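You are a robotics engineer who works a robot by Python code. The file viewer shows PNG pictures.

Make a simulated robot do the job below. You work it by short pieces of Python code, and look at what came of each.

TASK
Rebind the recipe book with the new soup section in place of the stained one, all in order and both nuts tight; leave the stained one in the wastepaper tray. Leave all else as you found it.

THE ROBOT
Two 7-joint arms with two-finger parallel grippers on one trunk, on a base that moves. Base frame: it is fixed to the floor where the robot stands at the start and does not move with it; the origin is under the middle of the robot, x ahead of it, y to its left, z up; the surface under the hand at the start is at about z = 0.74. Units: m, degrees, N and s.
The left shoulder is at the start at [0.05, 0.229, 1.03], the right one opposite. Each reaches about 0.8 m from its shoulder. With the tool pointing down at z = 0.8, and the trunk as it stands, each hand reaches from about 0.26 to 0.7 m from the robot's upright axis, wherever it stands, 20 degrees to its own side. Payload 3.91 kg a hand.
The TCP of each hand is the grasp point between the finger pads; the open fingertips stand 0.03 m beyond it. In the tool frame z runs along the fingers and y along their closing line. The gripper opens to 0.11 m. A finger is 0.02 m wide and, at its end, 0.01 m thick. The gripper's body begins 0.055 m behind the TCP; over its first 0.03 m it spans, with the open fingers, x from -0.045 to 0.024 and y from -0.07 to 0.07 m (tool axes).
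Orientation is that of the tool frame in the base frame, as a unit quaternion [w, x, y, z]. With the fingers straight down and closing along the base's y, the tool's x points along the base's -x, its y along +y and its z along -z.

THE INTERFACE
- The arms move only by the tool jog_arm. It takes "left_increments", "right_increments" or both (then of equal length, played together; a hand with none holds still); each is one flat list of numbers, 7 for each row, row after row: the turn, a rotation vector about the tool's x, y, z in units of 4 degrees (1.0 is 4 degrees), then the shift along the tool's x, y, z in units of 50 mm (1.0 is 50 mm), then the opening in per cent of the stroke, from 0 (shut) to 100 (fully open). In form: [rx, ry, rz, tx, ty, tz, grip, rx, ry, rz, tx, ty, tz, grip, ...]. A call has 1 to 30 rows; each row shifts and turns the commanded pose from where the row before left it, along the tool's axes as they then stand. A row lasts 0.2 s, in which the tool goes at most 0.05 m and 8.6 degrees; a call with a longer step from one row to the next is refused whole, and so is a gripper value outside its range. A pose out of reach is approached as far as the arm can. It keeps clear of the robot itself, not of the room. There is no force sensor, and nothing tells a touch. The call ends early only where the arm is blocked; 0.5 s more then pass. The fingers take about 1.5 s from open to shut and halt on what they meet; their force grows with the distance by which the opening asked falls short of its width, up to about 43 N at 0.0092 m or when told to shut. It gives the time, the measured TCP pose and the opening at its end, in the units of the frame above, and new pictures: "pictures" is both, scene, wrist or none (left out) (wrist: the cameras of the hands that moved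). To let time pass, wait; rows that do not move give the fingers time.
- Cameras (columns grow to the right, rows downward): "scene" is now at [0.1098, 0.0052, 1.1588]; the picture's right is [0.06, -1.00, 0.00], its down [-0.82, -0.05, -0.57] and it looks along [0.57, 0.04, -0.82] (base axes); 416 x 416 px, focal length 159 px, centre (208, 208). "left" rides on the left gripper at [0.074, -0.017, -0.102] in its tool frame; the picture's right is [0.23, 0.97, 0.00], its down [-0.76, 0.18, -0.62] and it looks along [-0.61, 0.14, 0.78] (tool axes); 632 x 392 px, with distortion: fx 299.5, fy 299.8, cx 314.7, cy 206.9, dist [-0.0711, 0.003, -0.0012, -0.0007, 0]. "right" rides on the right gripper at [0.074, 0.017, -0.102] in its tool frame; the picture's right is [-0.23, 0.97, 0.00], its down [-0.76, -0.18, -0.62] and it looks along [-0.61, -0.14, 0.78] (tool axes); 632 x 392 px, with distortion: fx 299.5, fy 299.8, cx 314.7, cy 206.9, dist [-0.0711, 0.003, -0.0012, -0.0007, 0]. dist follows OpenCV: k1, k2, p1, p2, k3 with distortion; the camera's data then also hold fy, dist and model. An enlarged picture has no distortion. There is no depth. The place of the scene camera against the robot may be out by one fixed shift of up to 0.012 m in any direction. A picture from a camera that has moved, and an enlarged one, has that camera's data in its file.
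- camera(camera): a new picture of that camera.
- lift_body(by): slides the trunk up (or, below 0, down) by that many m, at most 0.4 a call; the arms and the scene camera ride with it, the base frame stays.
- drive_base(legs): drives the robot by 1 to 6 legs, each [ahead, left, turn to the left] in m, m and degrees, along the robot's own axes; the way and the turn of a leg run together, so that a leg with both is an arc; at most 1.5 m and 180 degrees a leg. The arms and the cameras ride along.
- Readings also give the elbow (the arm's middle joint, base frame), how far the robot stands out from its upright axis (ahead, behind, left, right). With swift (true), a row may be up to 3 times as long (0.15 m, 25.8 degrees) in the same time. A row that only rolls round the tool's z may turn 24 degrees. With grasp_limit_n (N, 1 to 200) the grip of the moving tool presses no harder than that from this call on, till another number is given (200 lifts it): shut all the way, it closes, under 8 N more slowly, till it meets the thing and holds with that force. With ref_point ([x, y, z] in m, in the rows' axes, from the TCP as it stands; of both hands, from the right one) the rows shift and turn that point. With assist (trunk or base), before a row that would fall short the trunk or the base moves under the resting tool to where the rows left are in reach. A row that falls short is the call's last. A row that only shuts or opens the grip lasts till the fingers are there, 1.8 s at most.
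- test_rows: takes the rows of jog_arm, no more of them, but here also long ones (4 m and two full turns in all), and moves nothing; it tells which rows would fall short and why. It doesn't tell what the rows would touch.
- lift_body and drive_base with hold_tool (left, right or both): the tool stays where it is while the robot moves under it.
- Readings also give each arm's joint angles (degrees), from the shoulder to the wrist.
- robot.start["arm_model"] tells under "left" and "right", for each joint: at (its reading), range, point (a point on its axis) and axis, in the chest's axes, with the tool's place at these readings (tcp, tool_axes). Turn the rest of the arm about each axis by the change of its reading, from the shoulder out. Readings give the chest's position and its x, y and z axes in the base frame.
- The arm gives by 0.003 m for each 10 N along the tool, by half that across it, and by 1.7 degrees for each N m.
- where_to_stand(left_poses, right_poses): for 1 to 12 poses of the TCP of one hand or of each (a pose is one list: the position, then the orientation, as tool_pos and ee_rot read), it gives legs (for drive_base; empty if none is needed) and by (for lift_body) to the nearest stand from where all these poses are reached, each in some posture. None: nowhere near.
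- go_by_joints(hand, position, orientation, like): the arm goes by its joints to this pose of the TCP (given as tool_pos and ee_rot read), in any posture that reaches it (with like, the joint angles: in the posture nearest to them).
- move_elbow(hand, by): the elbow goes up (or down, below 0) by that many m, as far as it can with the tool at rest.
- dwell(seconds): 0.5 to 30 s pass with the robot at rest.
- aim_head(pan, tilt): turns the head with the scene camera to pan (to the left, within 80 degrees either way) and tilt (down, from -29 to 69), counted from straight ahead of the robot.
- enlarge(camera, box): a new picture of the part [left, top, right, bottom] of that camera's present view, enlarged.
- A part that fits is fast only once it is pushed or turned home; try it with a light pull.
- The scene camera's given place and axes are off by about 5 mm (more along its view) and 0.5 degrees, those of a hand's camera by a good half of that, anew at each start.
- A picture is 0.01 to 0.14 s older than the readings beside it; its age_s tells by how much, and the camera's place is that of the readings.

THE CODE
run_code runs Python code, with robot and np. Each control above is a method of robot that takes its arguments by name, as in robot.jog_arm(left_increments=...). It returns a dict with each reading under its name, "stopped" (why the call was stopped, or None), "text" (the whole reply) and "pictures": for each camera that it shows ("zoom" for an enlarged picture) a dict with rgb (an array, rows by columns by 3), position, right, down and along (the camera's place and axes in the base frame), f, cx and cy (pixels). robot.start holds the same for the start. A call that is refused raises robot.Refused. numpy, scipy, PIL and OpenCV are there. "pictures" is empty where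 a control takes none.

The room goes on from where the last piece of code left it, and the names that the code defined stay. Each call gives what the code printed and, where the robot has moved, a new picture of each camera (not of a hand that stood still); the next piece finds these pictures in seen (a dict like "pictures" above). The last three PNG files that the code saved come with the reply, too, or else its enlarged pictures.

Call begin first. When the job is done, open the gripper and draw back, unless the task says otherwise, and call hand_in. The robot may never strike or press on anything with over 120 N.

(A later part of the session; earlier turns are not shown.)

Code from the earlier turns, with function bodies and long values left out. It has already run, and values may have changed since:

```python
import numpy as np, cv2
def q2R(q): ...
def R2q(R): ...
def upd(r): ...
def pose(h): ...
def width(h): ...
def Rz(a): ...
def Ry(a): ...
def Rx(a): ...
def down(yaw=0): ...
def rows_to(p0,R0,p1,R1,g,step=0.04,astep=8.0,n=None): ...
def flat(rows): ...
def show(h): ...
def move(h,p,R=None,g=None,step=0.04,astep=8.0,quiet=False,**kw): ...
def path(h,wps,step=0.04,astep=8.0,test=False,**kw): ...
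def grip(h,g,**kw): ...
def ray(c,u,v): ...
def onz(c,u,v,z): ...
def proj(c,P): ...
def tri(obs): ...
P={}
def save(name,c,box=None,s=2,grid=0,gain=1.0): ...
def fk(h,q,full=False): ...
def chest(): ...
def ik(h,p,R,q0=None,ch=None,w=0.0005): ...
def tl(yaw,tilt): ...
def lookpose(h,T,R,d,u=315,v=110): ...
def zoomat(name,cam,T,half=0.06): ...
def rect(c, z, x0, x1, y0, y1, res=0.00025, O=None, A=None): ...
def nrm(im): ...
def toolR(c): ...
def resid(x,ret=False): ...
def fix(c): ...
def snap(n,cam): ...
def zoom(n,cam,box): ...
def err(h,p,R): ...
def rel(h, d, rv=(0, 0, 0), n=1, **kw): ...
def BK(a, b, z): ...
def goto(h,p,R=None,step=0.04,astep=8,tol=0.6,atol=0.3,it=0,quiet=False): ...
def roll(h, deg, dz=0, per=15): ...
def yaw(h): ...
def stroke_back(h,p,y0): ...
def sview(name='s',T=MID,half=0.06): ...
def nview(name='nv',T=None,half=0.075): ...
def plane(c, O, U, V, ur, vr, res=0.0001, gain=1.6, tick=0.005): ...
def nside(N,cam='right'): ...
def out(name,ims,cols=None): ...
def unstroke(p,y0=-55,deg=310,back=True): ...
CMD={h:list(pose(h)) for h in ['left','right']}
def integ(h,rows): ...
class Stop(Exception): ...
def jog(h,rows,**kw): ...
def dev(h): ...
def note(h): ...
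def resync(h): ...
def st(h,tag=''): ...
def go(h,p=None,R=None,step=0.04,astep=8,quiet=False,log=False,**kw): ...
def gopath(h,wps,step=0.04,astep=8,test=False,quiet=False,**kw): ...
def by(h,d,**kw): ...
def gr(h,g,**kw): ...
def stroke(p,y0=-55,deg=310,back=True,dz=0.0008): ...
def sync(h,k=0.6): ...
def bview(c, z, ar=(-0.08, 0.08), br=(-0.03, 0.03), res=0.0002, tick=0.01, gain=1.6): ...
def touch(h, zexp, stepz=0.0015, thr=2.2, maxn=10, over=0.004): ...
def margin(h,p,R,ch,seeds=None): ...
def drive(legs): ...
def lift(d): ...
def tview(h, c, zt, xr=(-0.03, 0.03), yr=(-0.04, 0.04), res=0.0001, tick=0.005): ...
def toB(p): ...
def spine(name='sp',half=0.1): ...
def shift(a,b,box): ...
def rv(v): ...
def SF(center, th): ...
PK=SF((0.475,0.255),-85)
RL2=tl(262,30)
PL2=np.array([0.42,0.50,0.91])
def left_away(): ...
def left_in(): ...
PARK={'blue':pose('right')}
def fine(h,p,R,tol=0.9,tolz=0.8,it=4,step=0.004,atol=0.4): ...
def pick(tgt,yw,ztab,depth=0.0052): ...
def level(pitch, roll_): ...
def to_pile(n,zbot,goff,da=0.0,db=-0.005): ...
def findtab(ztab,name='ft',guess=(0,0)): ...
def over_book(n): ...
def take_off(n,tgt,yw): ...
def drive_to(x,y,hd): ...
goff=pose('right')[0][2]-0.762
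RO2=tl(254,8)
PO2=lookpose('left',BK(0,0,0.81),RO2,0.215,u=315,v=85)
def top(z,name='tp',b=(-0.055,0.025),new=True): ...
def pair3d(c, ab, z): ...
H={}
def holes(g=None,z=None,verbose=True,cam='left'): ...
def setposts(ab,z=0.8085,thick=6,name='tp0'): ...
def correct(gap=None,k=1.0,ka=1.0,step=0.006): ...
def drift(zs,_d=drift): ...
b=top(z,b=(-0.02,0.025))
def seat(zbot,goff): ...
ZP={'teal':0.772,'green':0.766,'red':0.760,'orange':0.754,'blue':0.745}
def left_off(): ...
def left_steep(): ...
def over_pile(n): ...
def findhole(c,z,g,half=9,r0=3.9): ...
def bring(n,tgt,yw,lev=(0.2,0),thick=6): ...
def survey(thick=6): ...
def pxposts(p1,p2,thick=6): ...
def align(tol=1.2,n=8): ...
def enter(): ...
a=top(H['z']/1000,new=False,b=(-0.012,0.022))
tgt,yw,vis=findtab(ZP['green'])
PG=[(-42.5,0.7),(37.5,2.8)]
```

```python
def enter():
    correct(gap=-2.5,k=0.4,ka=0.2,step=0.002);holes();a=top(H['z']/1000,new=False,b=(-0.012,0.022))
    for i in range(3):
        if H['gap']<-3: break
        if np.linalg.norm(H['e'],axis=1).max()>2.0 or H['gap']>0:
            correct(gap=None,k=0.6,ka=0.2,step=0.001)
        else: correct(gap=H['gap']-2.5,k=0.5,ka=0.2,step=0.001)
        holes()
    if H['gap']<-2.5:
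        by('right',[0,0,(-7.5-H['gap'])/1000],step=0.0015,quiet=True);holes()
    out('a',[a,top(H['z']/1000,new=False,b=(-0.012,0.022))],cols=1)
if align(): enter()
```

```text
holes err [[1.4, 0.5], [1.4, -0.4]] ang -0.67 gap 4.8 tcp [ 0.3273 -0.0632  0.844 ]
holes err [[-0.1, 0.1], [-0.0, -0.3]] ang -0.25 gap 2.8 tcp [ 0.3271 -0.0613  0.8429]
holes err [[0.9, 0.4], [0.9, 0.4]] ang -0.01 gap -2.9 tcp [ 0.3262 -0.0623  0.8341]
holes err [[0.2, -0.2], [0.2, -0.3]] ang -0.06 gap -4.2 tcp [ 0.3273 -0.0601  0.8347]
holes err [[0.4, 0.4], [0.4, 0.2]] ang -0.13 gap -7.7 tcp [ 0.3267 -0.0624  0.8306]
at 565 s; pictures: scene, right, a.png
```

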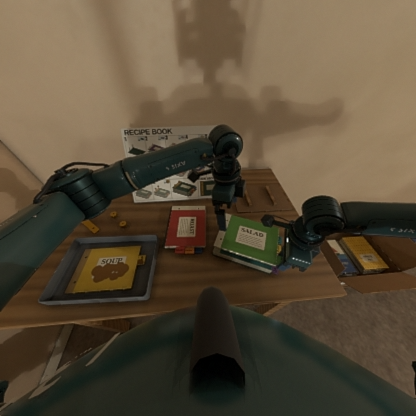

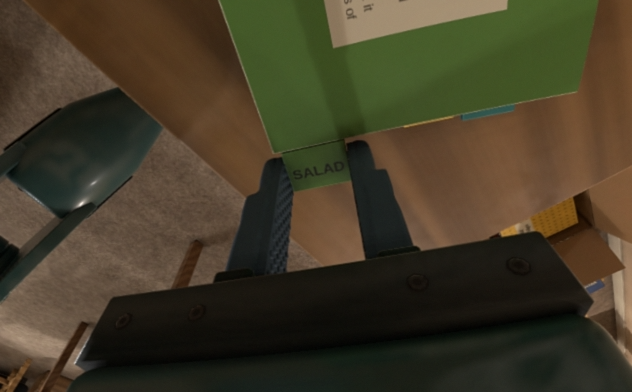

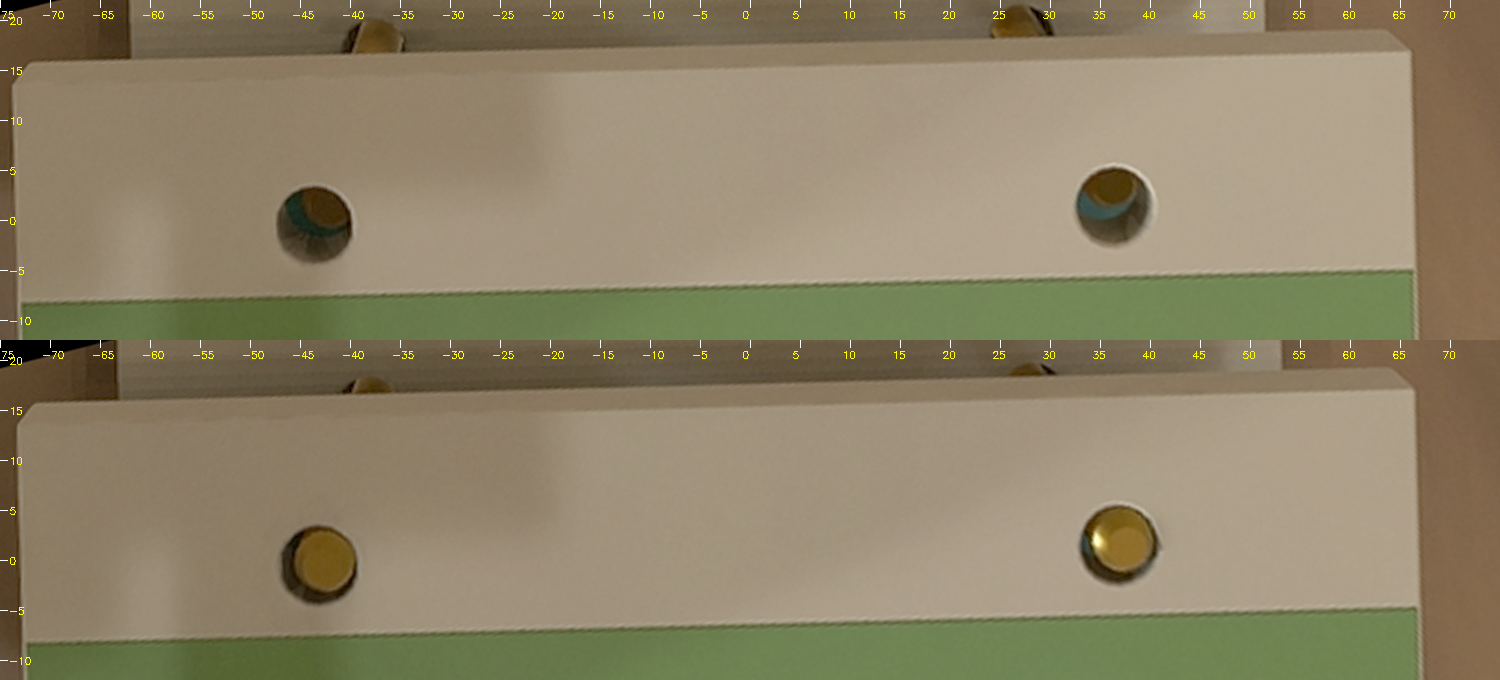

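```python
seat(0.768,H['goff'])
left_off();over_pile('red')
tgt,yw,vis=findtab(ZP['red'],guess=(0,2));out('b',[vis]);print(PARK['red'][0])
```

```text
r [ 0.327  -0.0621  0.8002] dev [ 0.   -1.2  -1.57  0.06  0.01  0.32] w 0.03 j [81.8, 59.0, -109.2, 129.0, -110.9, 72.4, 4.5]
touch [(0.7991, -1.5), (0.7975, -1.9), (0.7972, -1.0), (0.797, 0.0)]
 r [0.3617 0.2594 0.8052] dev [ 0.1  -0.9  -0.8  -0.02 -0.02  0.15] w 0.0421 j [80.0, -3.5, -100.8, 82.2, -98.5, 78.9, 87.6]
tip -10.3 yc 5.1 w 31.1 edge 13.5 ang 0.91 n 34 [0.3621 0.2549 0.76  ] -174.05
[0.3616 0.2603 0.7856]
at 578 s; pictures: scene, right, left, a.png, b.png
```

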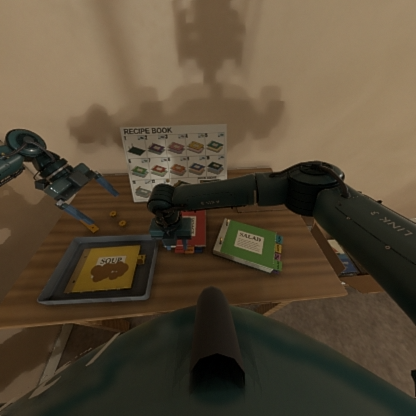

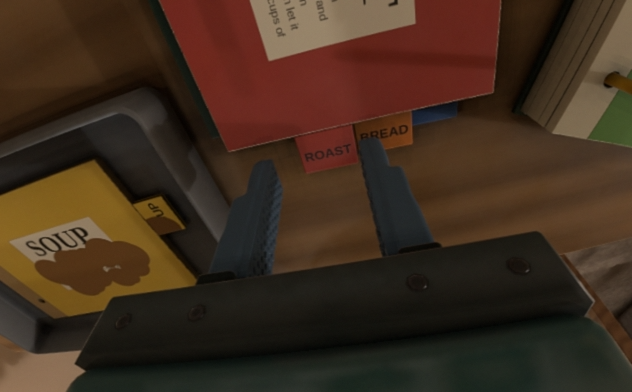

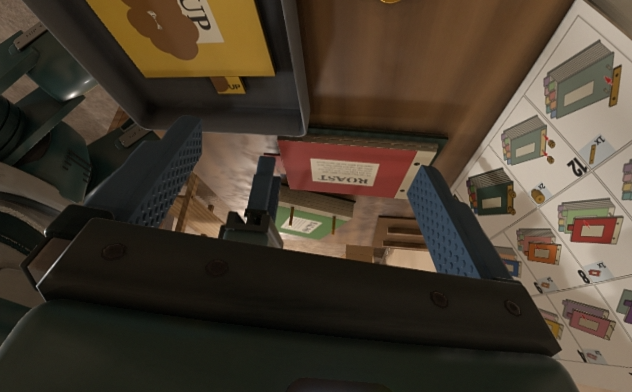

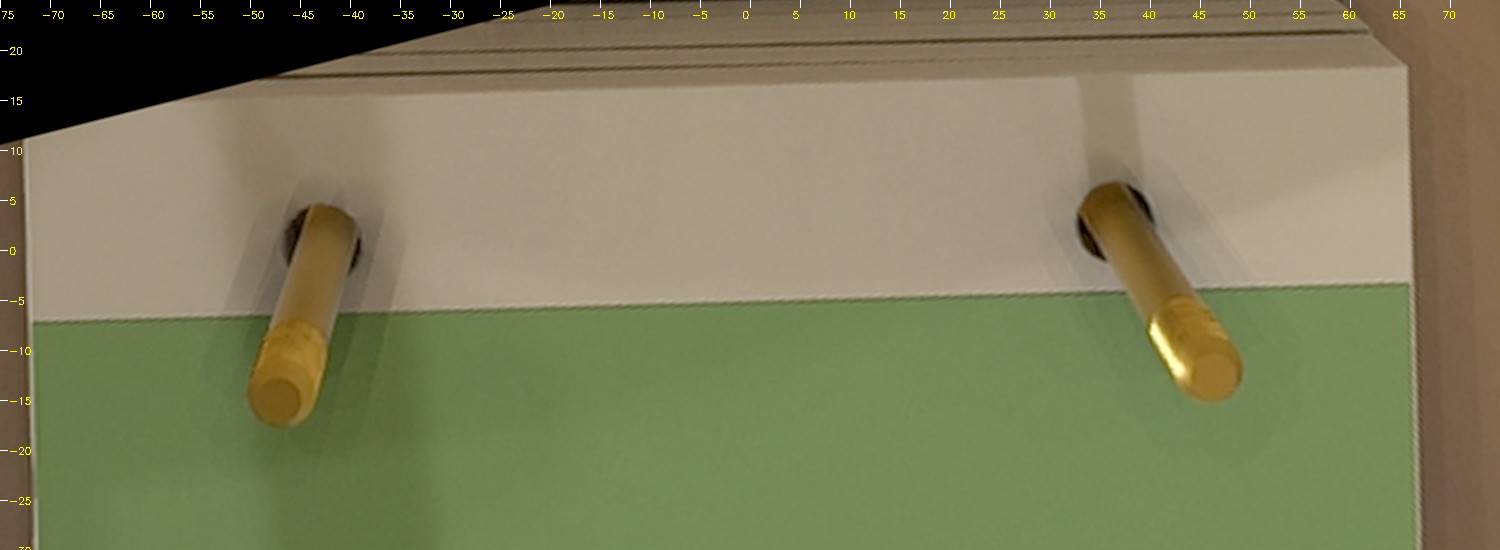

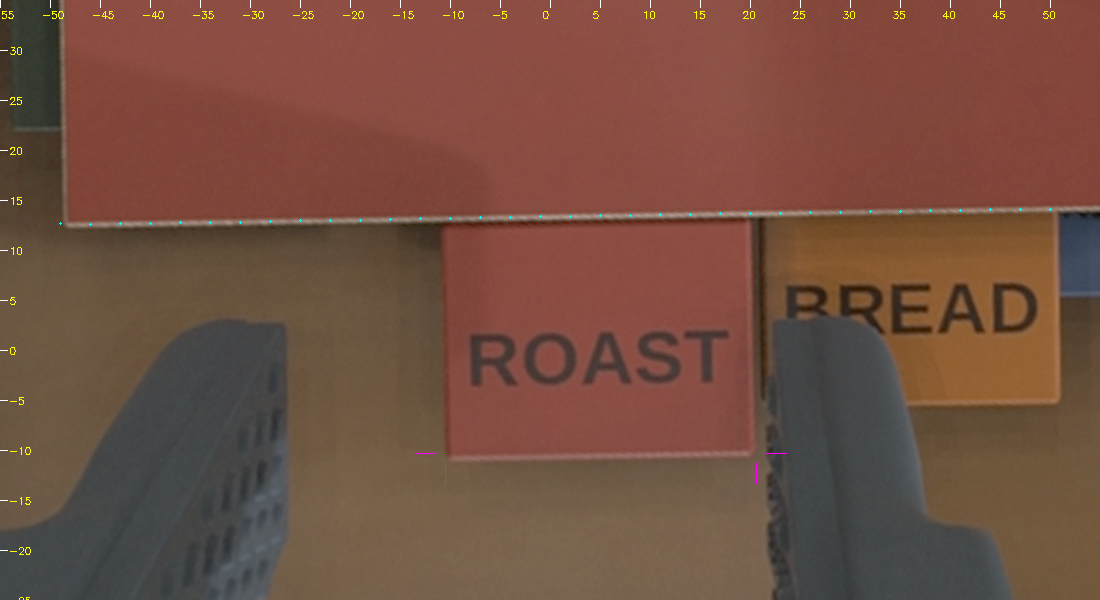

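```python
def survey(thick=6):
    c=zoomat('tp0','left',BK(0,-0.012,0.812),0.09);P['tp0_f']=c
    a,va=findhole(c,0.8085,PG[0],half=6,r0=1.9);b,vb=findhole(c,0.8085,PG[1],half=6,r0=1.9)
    setposts([a,b],thick=thick)
    z=0.8215+(thick-6)/1000
    g=[findhole(c,z,q,half=13)[0] for q in [(-42.5,-34),(37,-32)]]
    holes(g,z);out('a',[va,vb,H['vis'][:,:360],H['vis'][:,360:]])
bring('red',tgt,yw,lev=(0.2,0))
```

```text
fine [0.362  0.2555 0.7933] [ 0.1 -0.6  0.7] [-0.11 -0.01  0.22] 0
fine [0.3624 0.2546 0.7863] [-0.3  0.3 -1.5] [ 0.34  0.13 -0.36] 1
 r [0.3613 0.2542 0.7849] dev [-0.84 -0.72  0.1  -0.23  0.1   0.24] w 0.0301 j [78.3, -3.2, -102.4, 81.5, -100.1, 77.1, 86.0]
 r [ 0.3527 -0.1032  0.8468] dev [0.14 0.05 0.4  0.17 0.27 0.42] w 0.03 j [88.9, 67.2, -105.4, 127.5, -100.2, 77.2, -9.1]
posts [[-44.1, 1.4], [35.9, 3.2]] 807.8
holes err [[0.8, 36.5], [0.9, 34.9]] ang -1.15 gap 7.3 tcp [ 0.3529 -0.1029  0.8467]
at 594 s; pictures: scene, right, left, a.png
```

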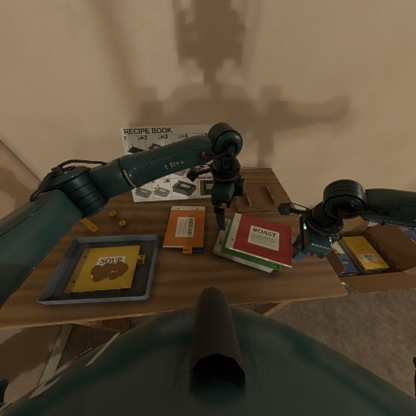

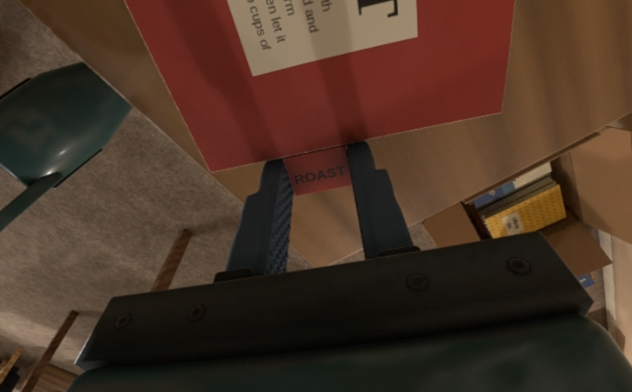

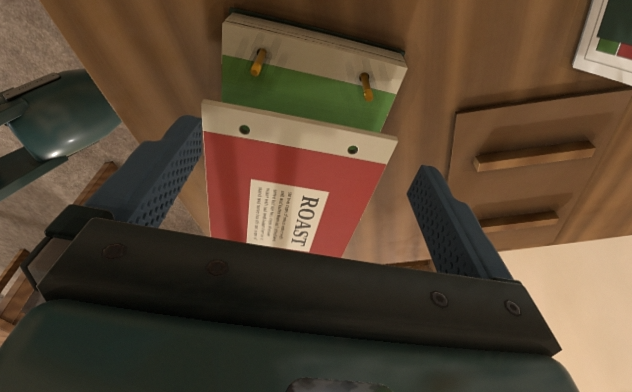

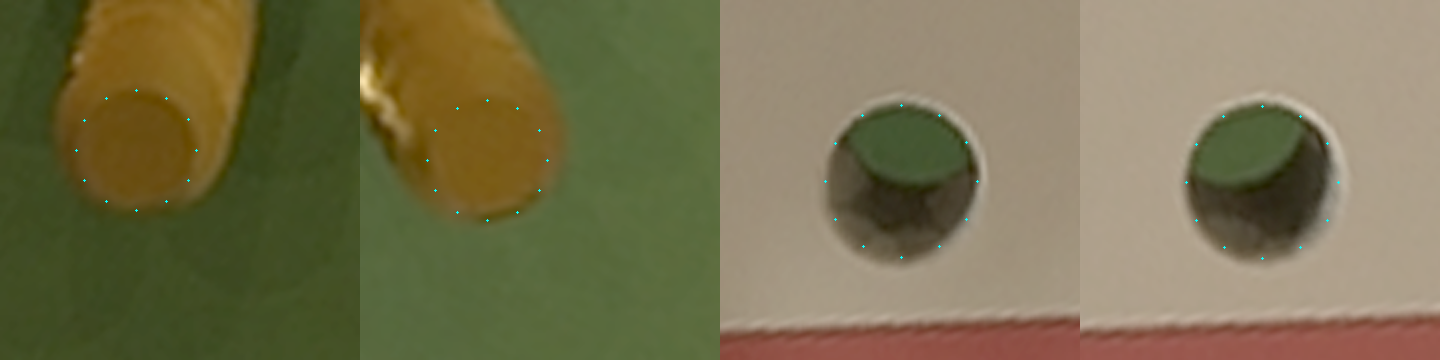

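```python
if align(): enter()
```

```text
holes err [[0.9, 1.7], [0.9, 1.8]] ang 0.05 gap 3.9 tcp [ 0.3602 -0.0676  0.8439]
holes err [[0.1, -0.5], [0.1, -0.3]] ang 0.12 gap 2.5 tcp [ 0.3599 -0.067   0.8415]
holes err [[-0.2, -0.1], [-0.2, 0.1]] ang 0.16 gap -1.9 tcp [ 0.3597 -0.0671  0.8371]
holes err [[0.1, -0.7], [0.1, -0.5]] ang 0.13 gap -4.6 tcp [ 0.3599 -0.0668  0.8334]
holes err [[-0.4, -0.7], [-0.4, -0.5]] ang 0.14 gap -8.4 tcp [ 0.3608 -0.0669  0.8312]
at 599 s; pictures: scene, right, a.png
```

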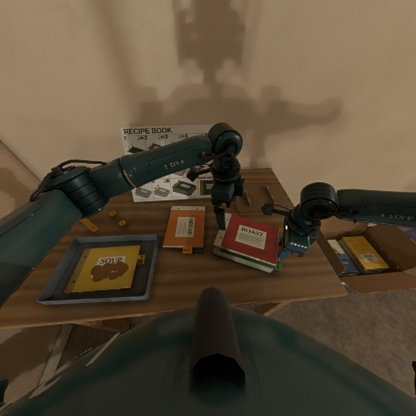

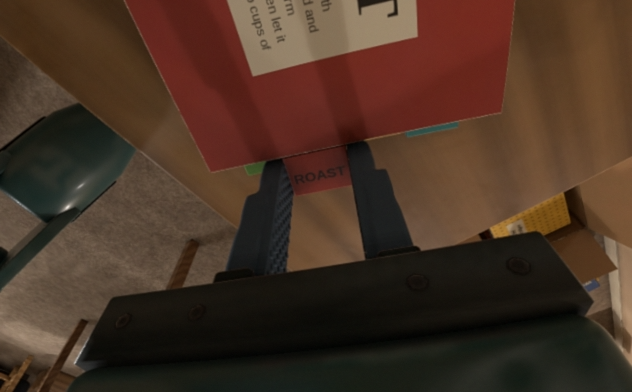

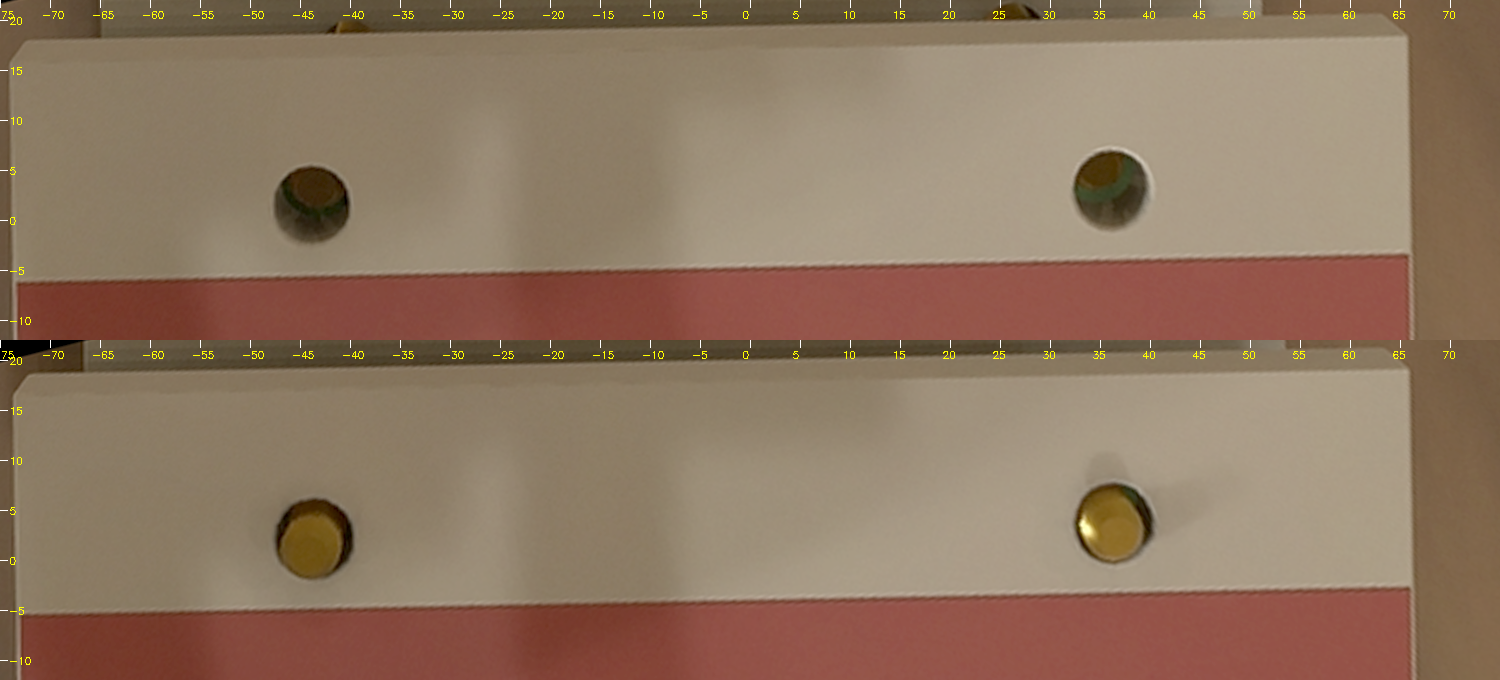

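```python
def seat(zbot,goff,ztop=None):
    zc=zbot+goff
    go('right',[*CMD['right'][0][:2],zc+0.003-dev('right')[2]/1000*0.7],step=0.0025)
    for i in range(6):
        if pose('right')[0][2]<zc+0.0018: break
        by('right',[0,0,-0.001],quiet=True)
    st('right');print(zc)
    gr('right',38)
    by('right',[0,0,0.012],step=0.006,quiet=True)
    v=top(ztop or zbot+0.006,b=(-0.03,0.025));out('a',[v])
    go('right',[*CMD['right'][0][:2],0.87],quiet=True);sync('right')
seat(0.774,H['goff'])
left_off();over_pile('orange')
tgt,yw,vis=findtab(ZP['orange'],guess=(0,2));out('b',[vis]);print(PARK['orange'][0])
```

```text
r [ 0.3598 -0.0669  0.8061] dev [-0.96  0.31 -1.38 -0.21 -0.1   0.18] w 0.03 j [83.9, 57.7, -107.5, 122.9, -105.5, 73.1, -1.3]
 r [ 0.3605 -0.0674  0.8052] dev [-0.26 -0.19 -0.28 -0.14 -0.19  0.18] w 0.03 j [83.6, 57.7, -107.6, 122.8, -105.8, 72.8, -1.4]
0.8039000000000001
 r [0.3643 0.2276 0.8001] dev [-2.1   0.8   0.1  -0.02 -0.05 -0.07] w 0.0419 j [80.1, 2.5, -102.0, 88.2, -99.8, 77.4, 88.1]
tip -11.0 yc -2.3 w 30.8 edge 13.0 ang -0.57 n 35 [0.3635 0.2305 0.754 ] -175.75
[0.3664 0.2268 0.7799]
at 611 s; pictures: scene, right, left, a.png, b.png
```

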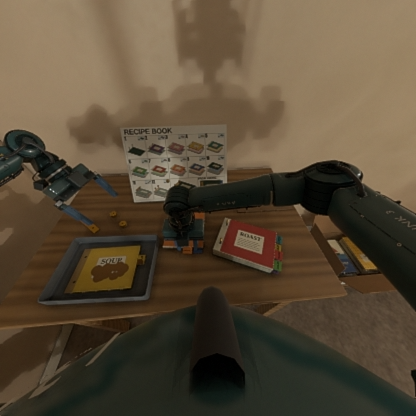

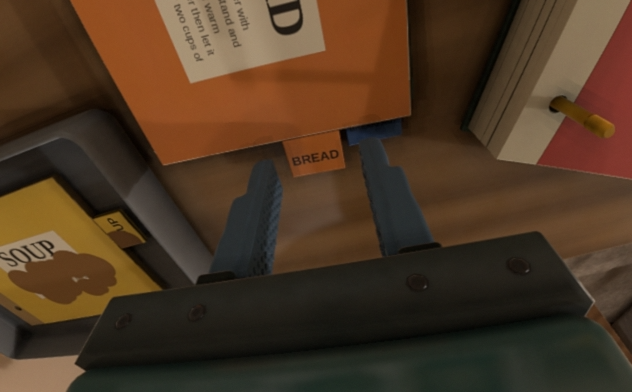

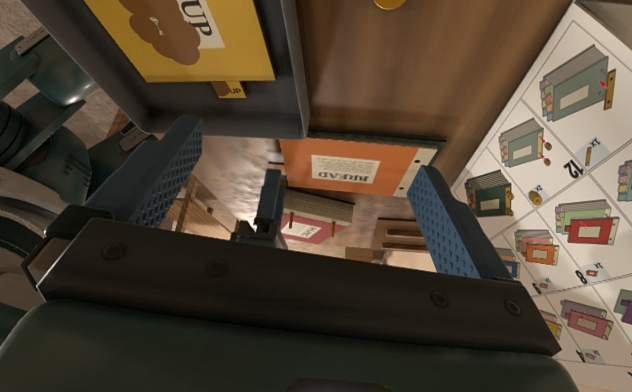

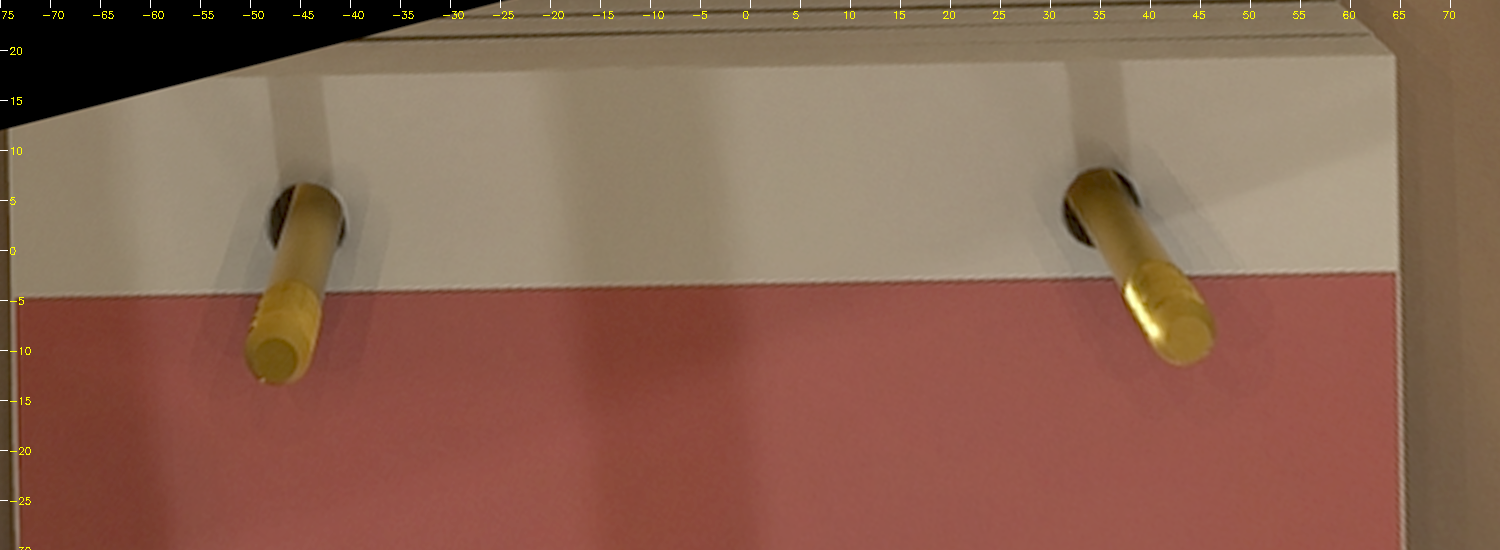

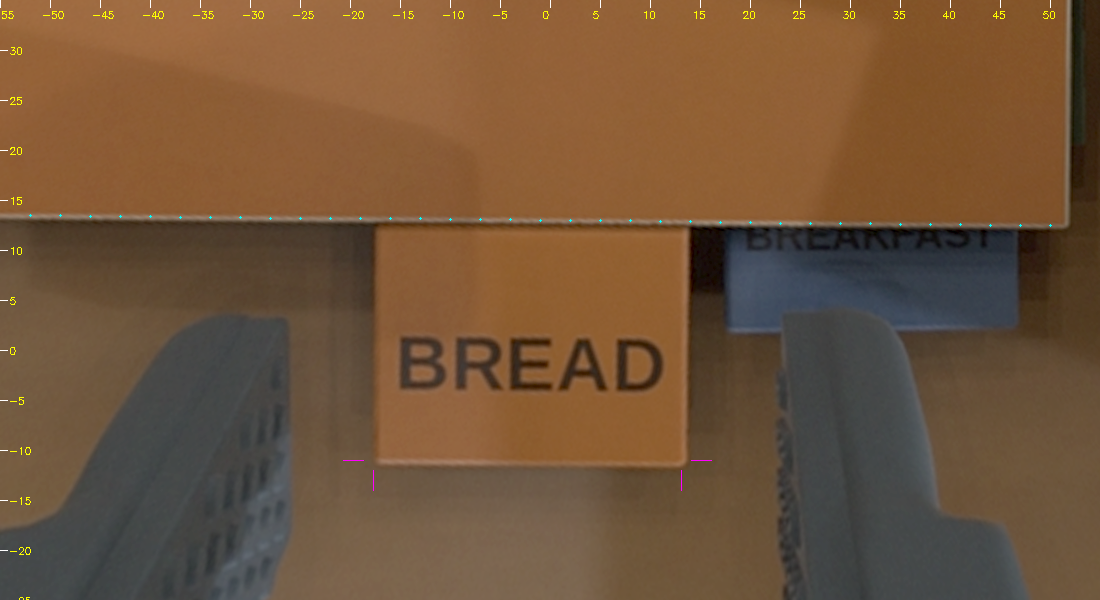

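```python
PG=[(-43.3,1.2),(36.7,3.0)]
bring('orange',tgt-np.array([0.0003,0,0]),yw,lev=(0.2,0))
```

```text
fine [0.3631 0.231  0.7877] [ 0.1 -0.5  0.3] [-0.11 -0.    0.35] 3
fine [0.363  0.2306 0.7782] [ 0.2 -0.1  0.6] [-0.11 -0.    0.35] 0
 r [0.3629 0.2306 0.7781] dev [-0.31  0.05 -0.7   0.11  0.   -0.35] w 0.0302 j [77.9, 1.4, -103.4, 86.0, -101.6, 75.7, 88.7]
 r [ 0.3856 -0.1119  0.8452] dev [ 0.39  0.84 -0.4   0.09  0.03 -0.06] w 0.0302 j [88.9, 65.2, -105.1, 120.4, -98.8, 76.2, -13.6]
posts [[-44.6, -1.8], [35.3, 2.1]] 802.5
holes err [[-3.6, 32.7], [-3.7, 34.9]] ang 1.56 gap 13.6 tcp [ 0.3855 -0.1122  0.8453]
at 628 s; pictures: scene, right, left, a.png
```

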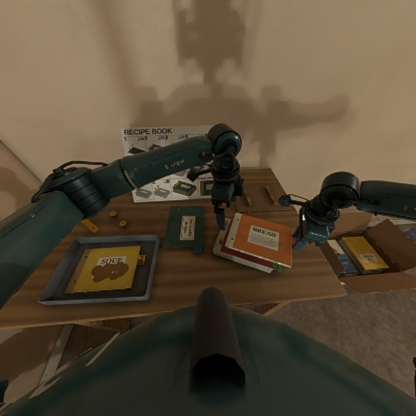

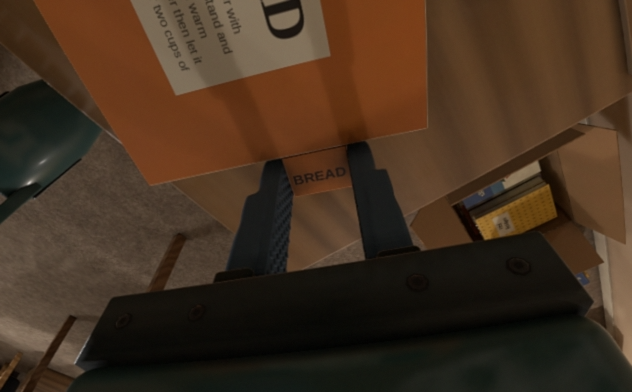

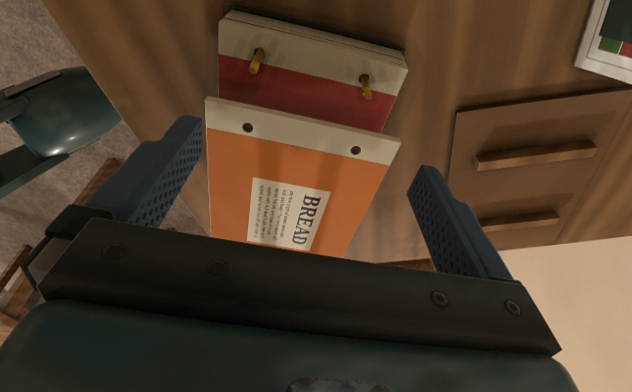

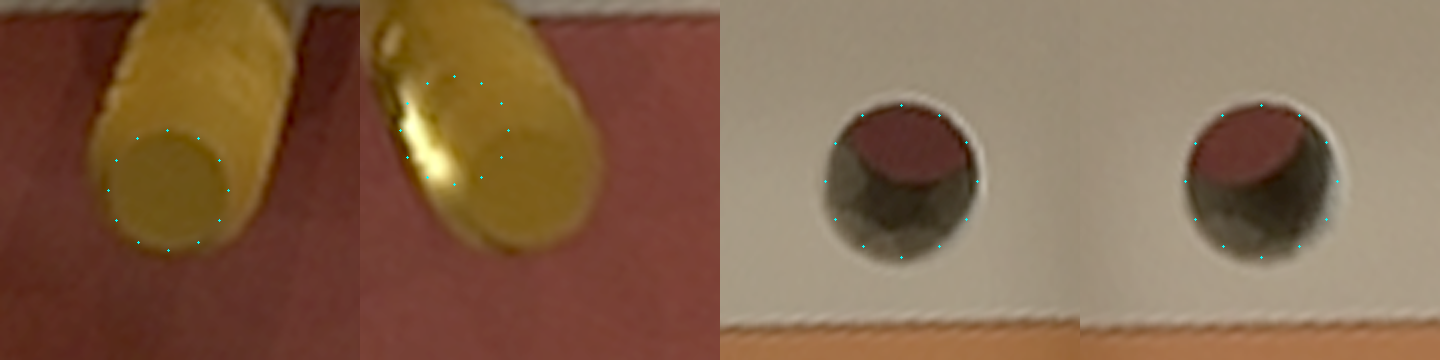

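```python
pxposts((168,190),(529,187))
if align(): enter()
```

```text
posts [[-43.7, 0.9], [36.3, 2.8]] 808.6
holes err [[-2.7, 35.5], [-2.7, 35.6]] ang 0.11 gap 7.5 tcp [ 0.3855 -0.1122  0.8453]
holes err [[0.4, 0.4], [0.4, 0.5]] ang 0.10 gap 3.5 tcp [ 0.393  -0.0772  0.8431]
holes err [[0.1, -0.1], [0.1, 0.1]] ang 0.11 gap -1.5 tcp [ 0.3926 -0.0777  0.837 ]
holes err [[0.7, -0.3], [0.7, -0.2]] ang 0.08 gap -3.7 tcp [ 0.393  -0.0758  0.8339]
holes err [[0.3, 0.2], [0.3, 0.3]] ang 0.10 gap -8.1 tcp [ 0.3941 -0.0782  0.8292]
at 633 s; pictures: scene, right, a.png
```

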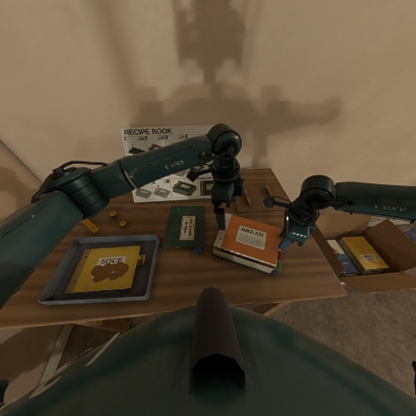

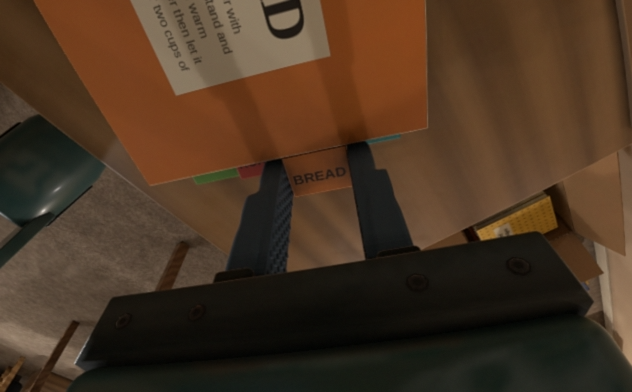

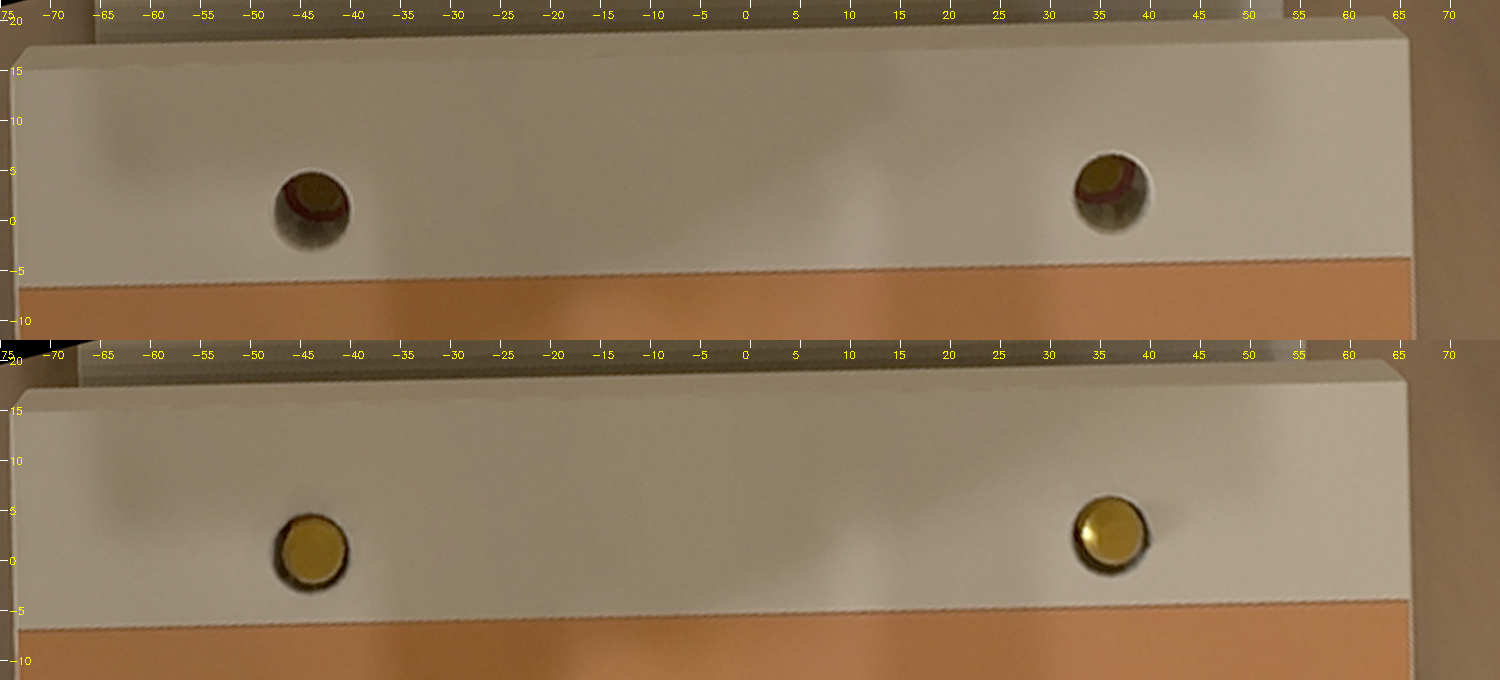

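```python
seat(0.780,H['goff'])
gopath('left',[(PO2+[0,0.12,0.02],RO2),([0.465,0.265,0.875],tl(185,0))],step=0.04);sync('left')
hc=PK(0,0,0.749);c=zoomat('cv','left',hc,0.075)
exk=Rz(-85)@[1,0,0];eyk=Rz(-85)@[0,1,0]
out('b',[plane(c,hc,exk,eyk,(-0.075,0.075),(-0.015,0.025),0.0001,2.2,0.005)]);print(c['position']-hc,(c['position']-hc)@exk,(c['position']-hc)@eyk)
```

```text
r [ 0.393  -0.0782  0.8122] dev [-0.55 -0.85 -0.53 -0.06 -0.06 -0.18] w 0.0302 j [84.2, 57.6, -105.5, 116.8, -102.6, 73.2, -8.4]
 r [ 0.394  -0.078   0.8103] dev [ 0.45 -0.65 -0.43 -0.06 -0.06 -0.18] w 0.0302 j [83.9, 57.4, -105.6, 116.5, -102.8, 73.0, -8.4]
0.8091
 l [0.4666 0.2664 0.8747] dev [ 1.6   1.4  -0.3  -0.   -0.   -0.19] w 0.1094 j [76.1, 26.8, -80.9, 89.0, -102.4, 92.4, 60.7]
[-0.0152  0.0286  0.2281] -0.029803473762300595 -0.012692274366220757
at 641 s; pictures: scene, right, left, a.png, b.png
```

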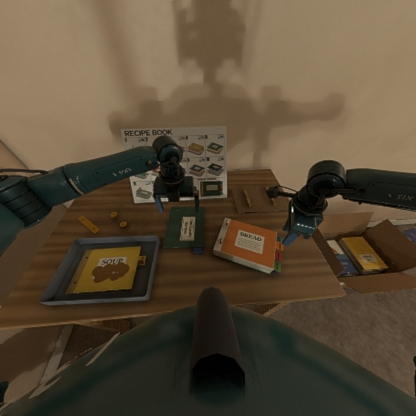

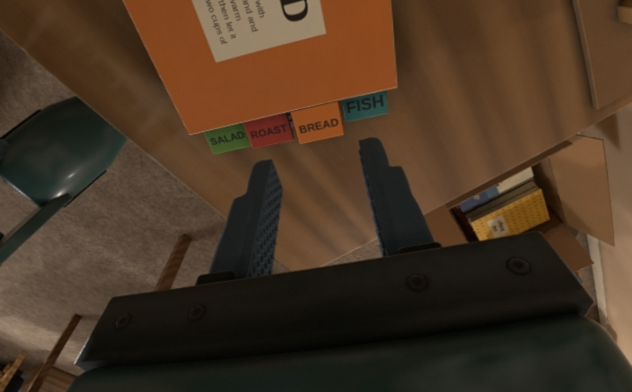

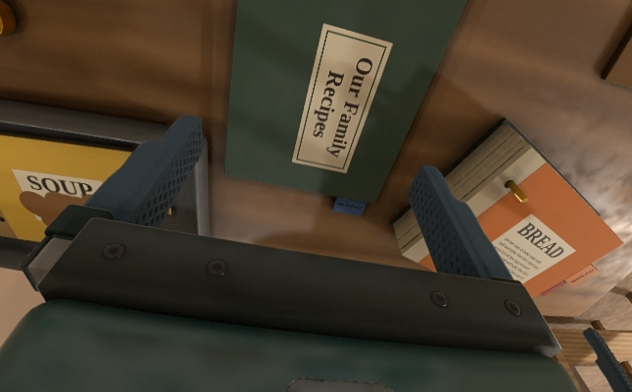

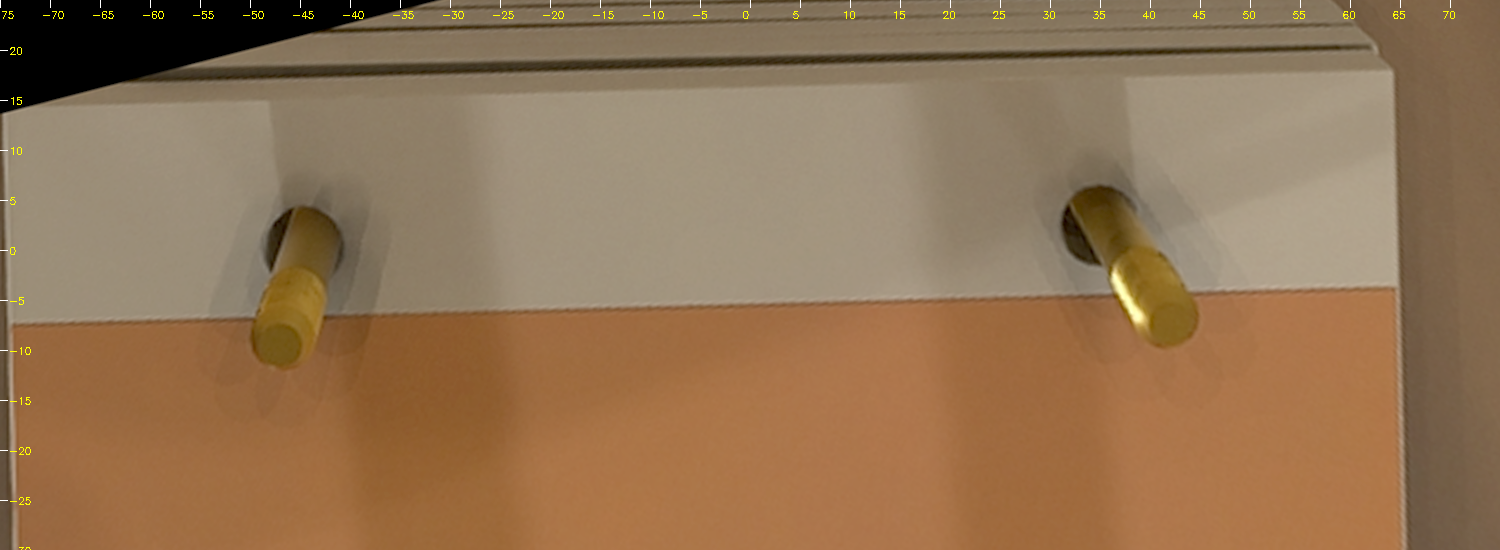

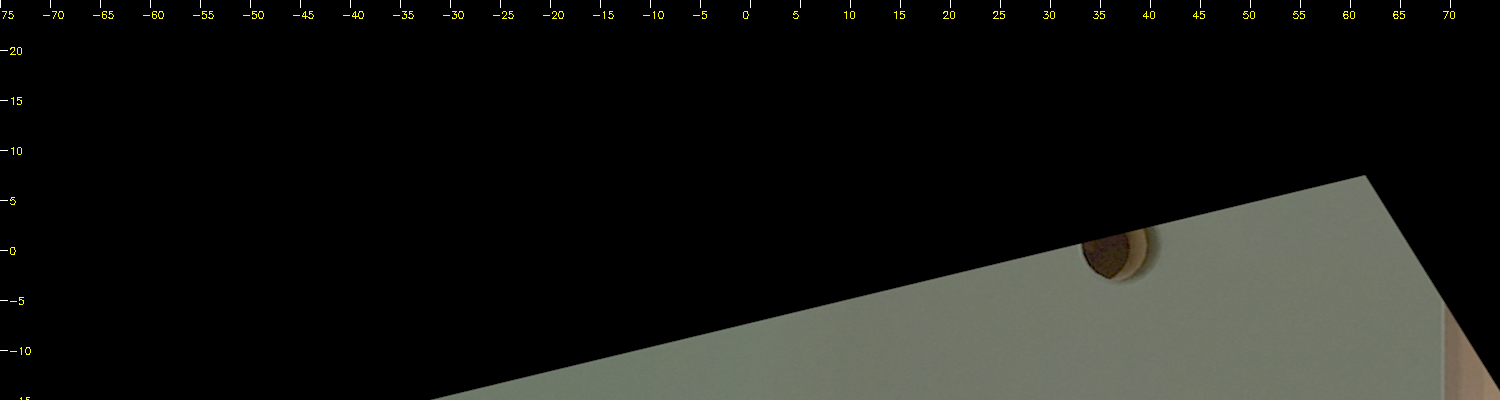

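```python
R=tl(185,-18);p=lookpose('left',hc,R,0.21,u=315,v=90);print(p,ik('left',p,R))
go('left',p,R);c=zoomat('cv','left',hc,0.075)
out('b',[plane(c,hc,exk,eyk,(-0.075,0.075),(-0.015,0.025),0.0001,2.2,0.005)]);print(c['position']-hc,(c['position']-hc)@exk,(c['position']-hc)@eyk)
```

```text
[0.5141 0.2566 0.8386] (array([  73.3,   25.2,  -85.3,   88.8, -121.4,   79.3,   65.2]), 0.0, 0.0)
 l [0.5141 0.2568 0.8371] dev [-0.02  0.16 -1.45 -0.32  0.14 -0.06] w 0.1094 j [73.2, 25.5, -85.4, 88.9, -121.1, 78.9, 65.0]
[-0.0041  0.0169  0.2105] -0.01717193521956022 -0.002645401708290798
at 642 s; pictures: scene, left, b.png
```

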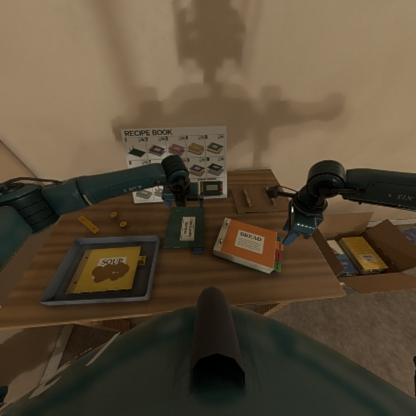

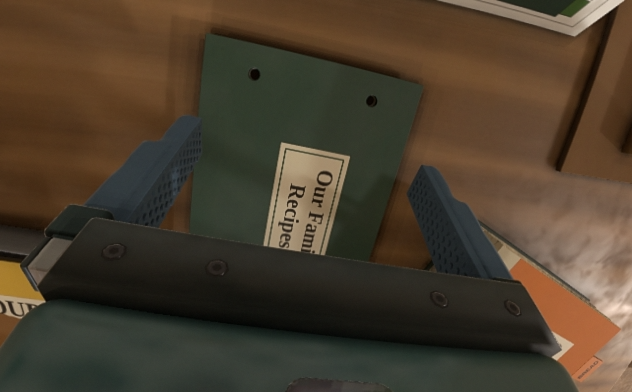

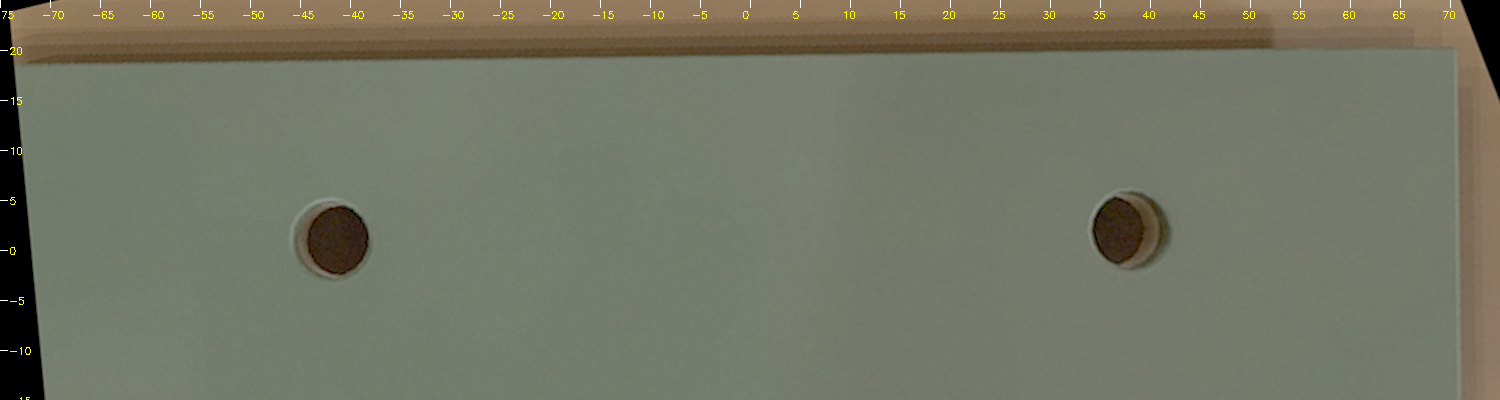

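```python
gopath('left',[([0.48,0.30,0.91],tl(200,0)),(PL2,RL2)],step=0.04);sync('left')
over_pile('blue')
tgt,yw,vis=findtab(ZP['blue'],guess=(0,0));out('b',[vis]);print(PARK['blue'][0])
```

```text
l [0.4208 0.4998 0.91  ] dev [ 0.8  -0.2   0.   -0.23  0.08  0.09] w 0.1094 j [64.4, 63.2, -62.4, 83.1, -71.6, 90.7, 94.8]
 r [0.3741 0.1961 0.7888] dev [ 1.3   0.2  -2.2  -0.05  0.18  0.15] w 0.0423 j [78.3, 7.8, -102.3, 90.9, -101.6, 76.7, 85.6]
tip -9.3 yc 0.2 w 31.1 edge 10.1 ang 0.63 n 15 [0.3749 0.1965 0.745 ] -174.32
[0.3728 0.1959 0.7703]
at 648 s; pictures: scene, right, left, b.png
```

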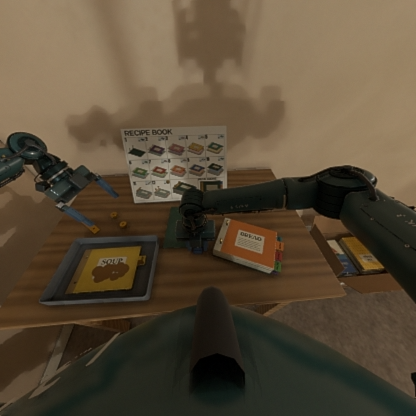

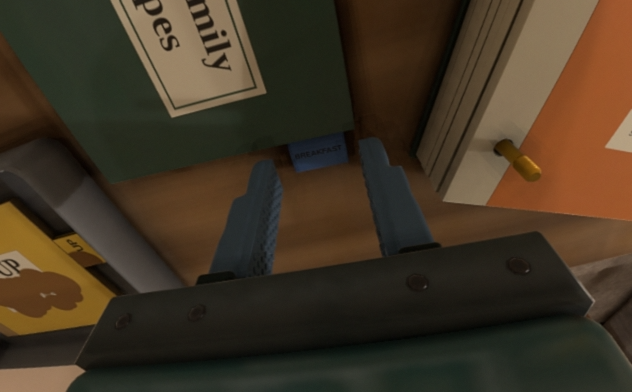

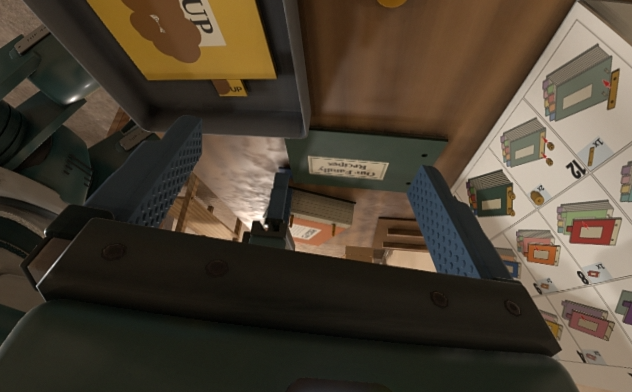

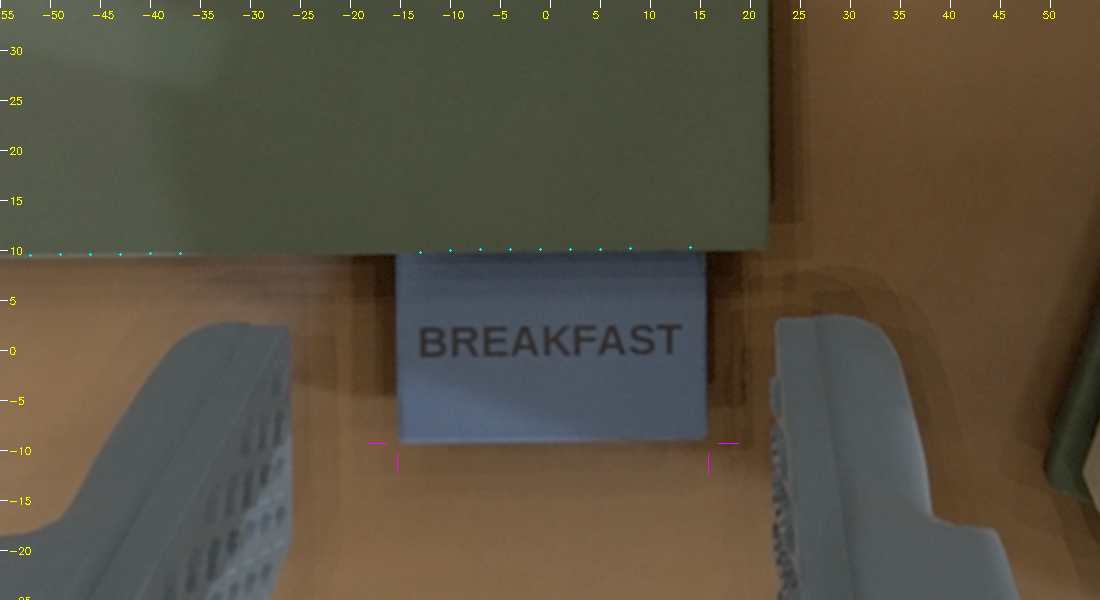

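```python
t2=tgt-0.0007*eyk;R=tl(yw-0.2,0)
fine('right',[t2[0],t2[1],0.7815],R,tol=0.7)
go('right',[t2[0],t2[1],0.772],step=0.003)
touch('right',0.7702,thr=0.8,over=0.001,stepz=0.001)
gr('right',0);st('right');assert 0.028<width('right')<0.032
goff=pose('right')[0][2]-0.740;H['goff']=goff;a=snap('held','right')
go('right',CMD['right'][0]+[0,0,0.014],level(1.0,0.6),step=0.0015)
b=snap('t','right');print(goff,shift(a,b,(100,5,270,140)))
c=zoomat('t2','left',[0.47,0.31,0.76],0.13);save('a',np.ascontiguousarray(c['rgb'][::-1,::-1]),s=1.5,gain=1.6)
```

```text
fine [0.3741 0.1962 0.7809] [0.1 0.3 0.6] [-0.23  0.1   0.2 ] 3
 r [0.3749 0.1972 0.7791] dev [ 0.65  0.73  7.1   0.14 -0.45 -0.2 ] w 0.0424 j [77.2, 7.5, -103.1, 90.1, -103.5, 75.4, 85.6]
touch [(0.7791, 8.1), (0.779, 9.0), (0.779, 10.0)]
 r [0.3755 0.1986 0.7806] dev [ 1.25  2.13 11.6   0.14 -0.57 -0.32] w 0.0002 j [77.2, 7.3, -103.0, 89.8, -103.5, 75.5, 85.7]
Traceback (most recent call last):
  File "code95", line 6, in <module>
    gr('right',0);st('right');assert 0.028<width('right')<0.032
                                     ^^^^^^^^^^^^^^^^^^^^^^^^^^
AssertionError
at 653 s; pictures: scene, right
```

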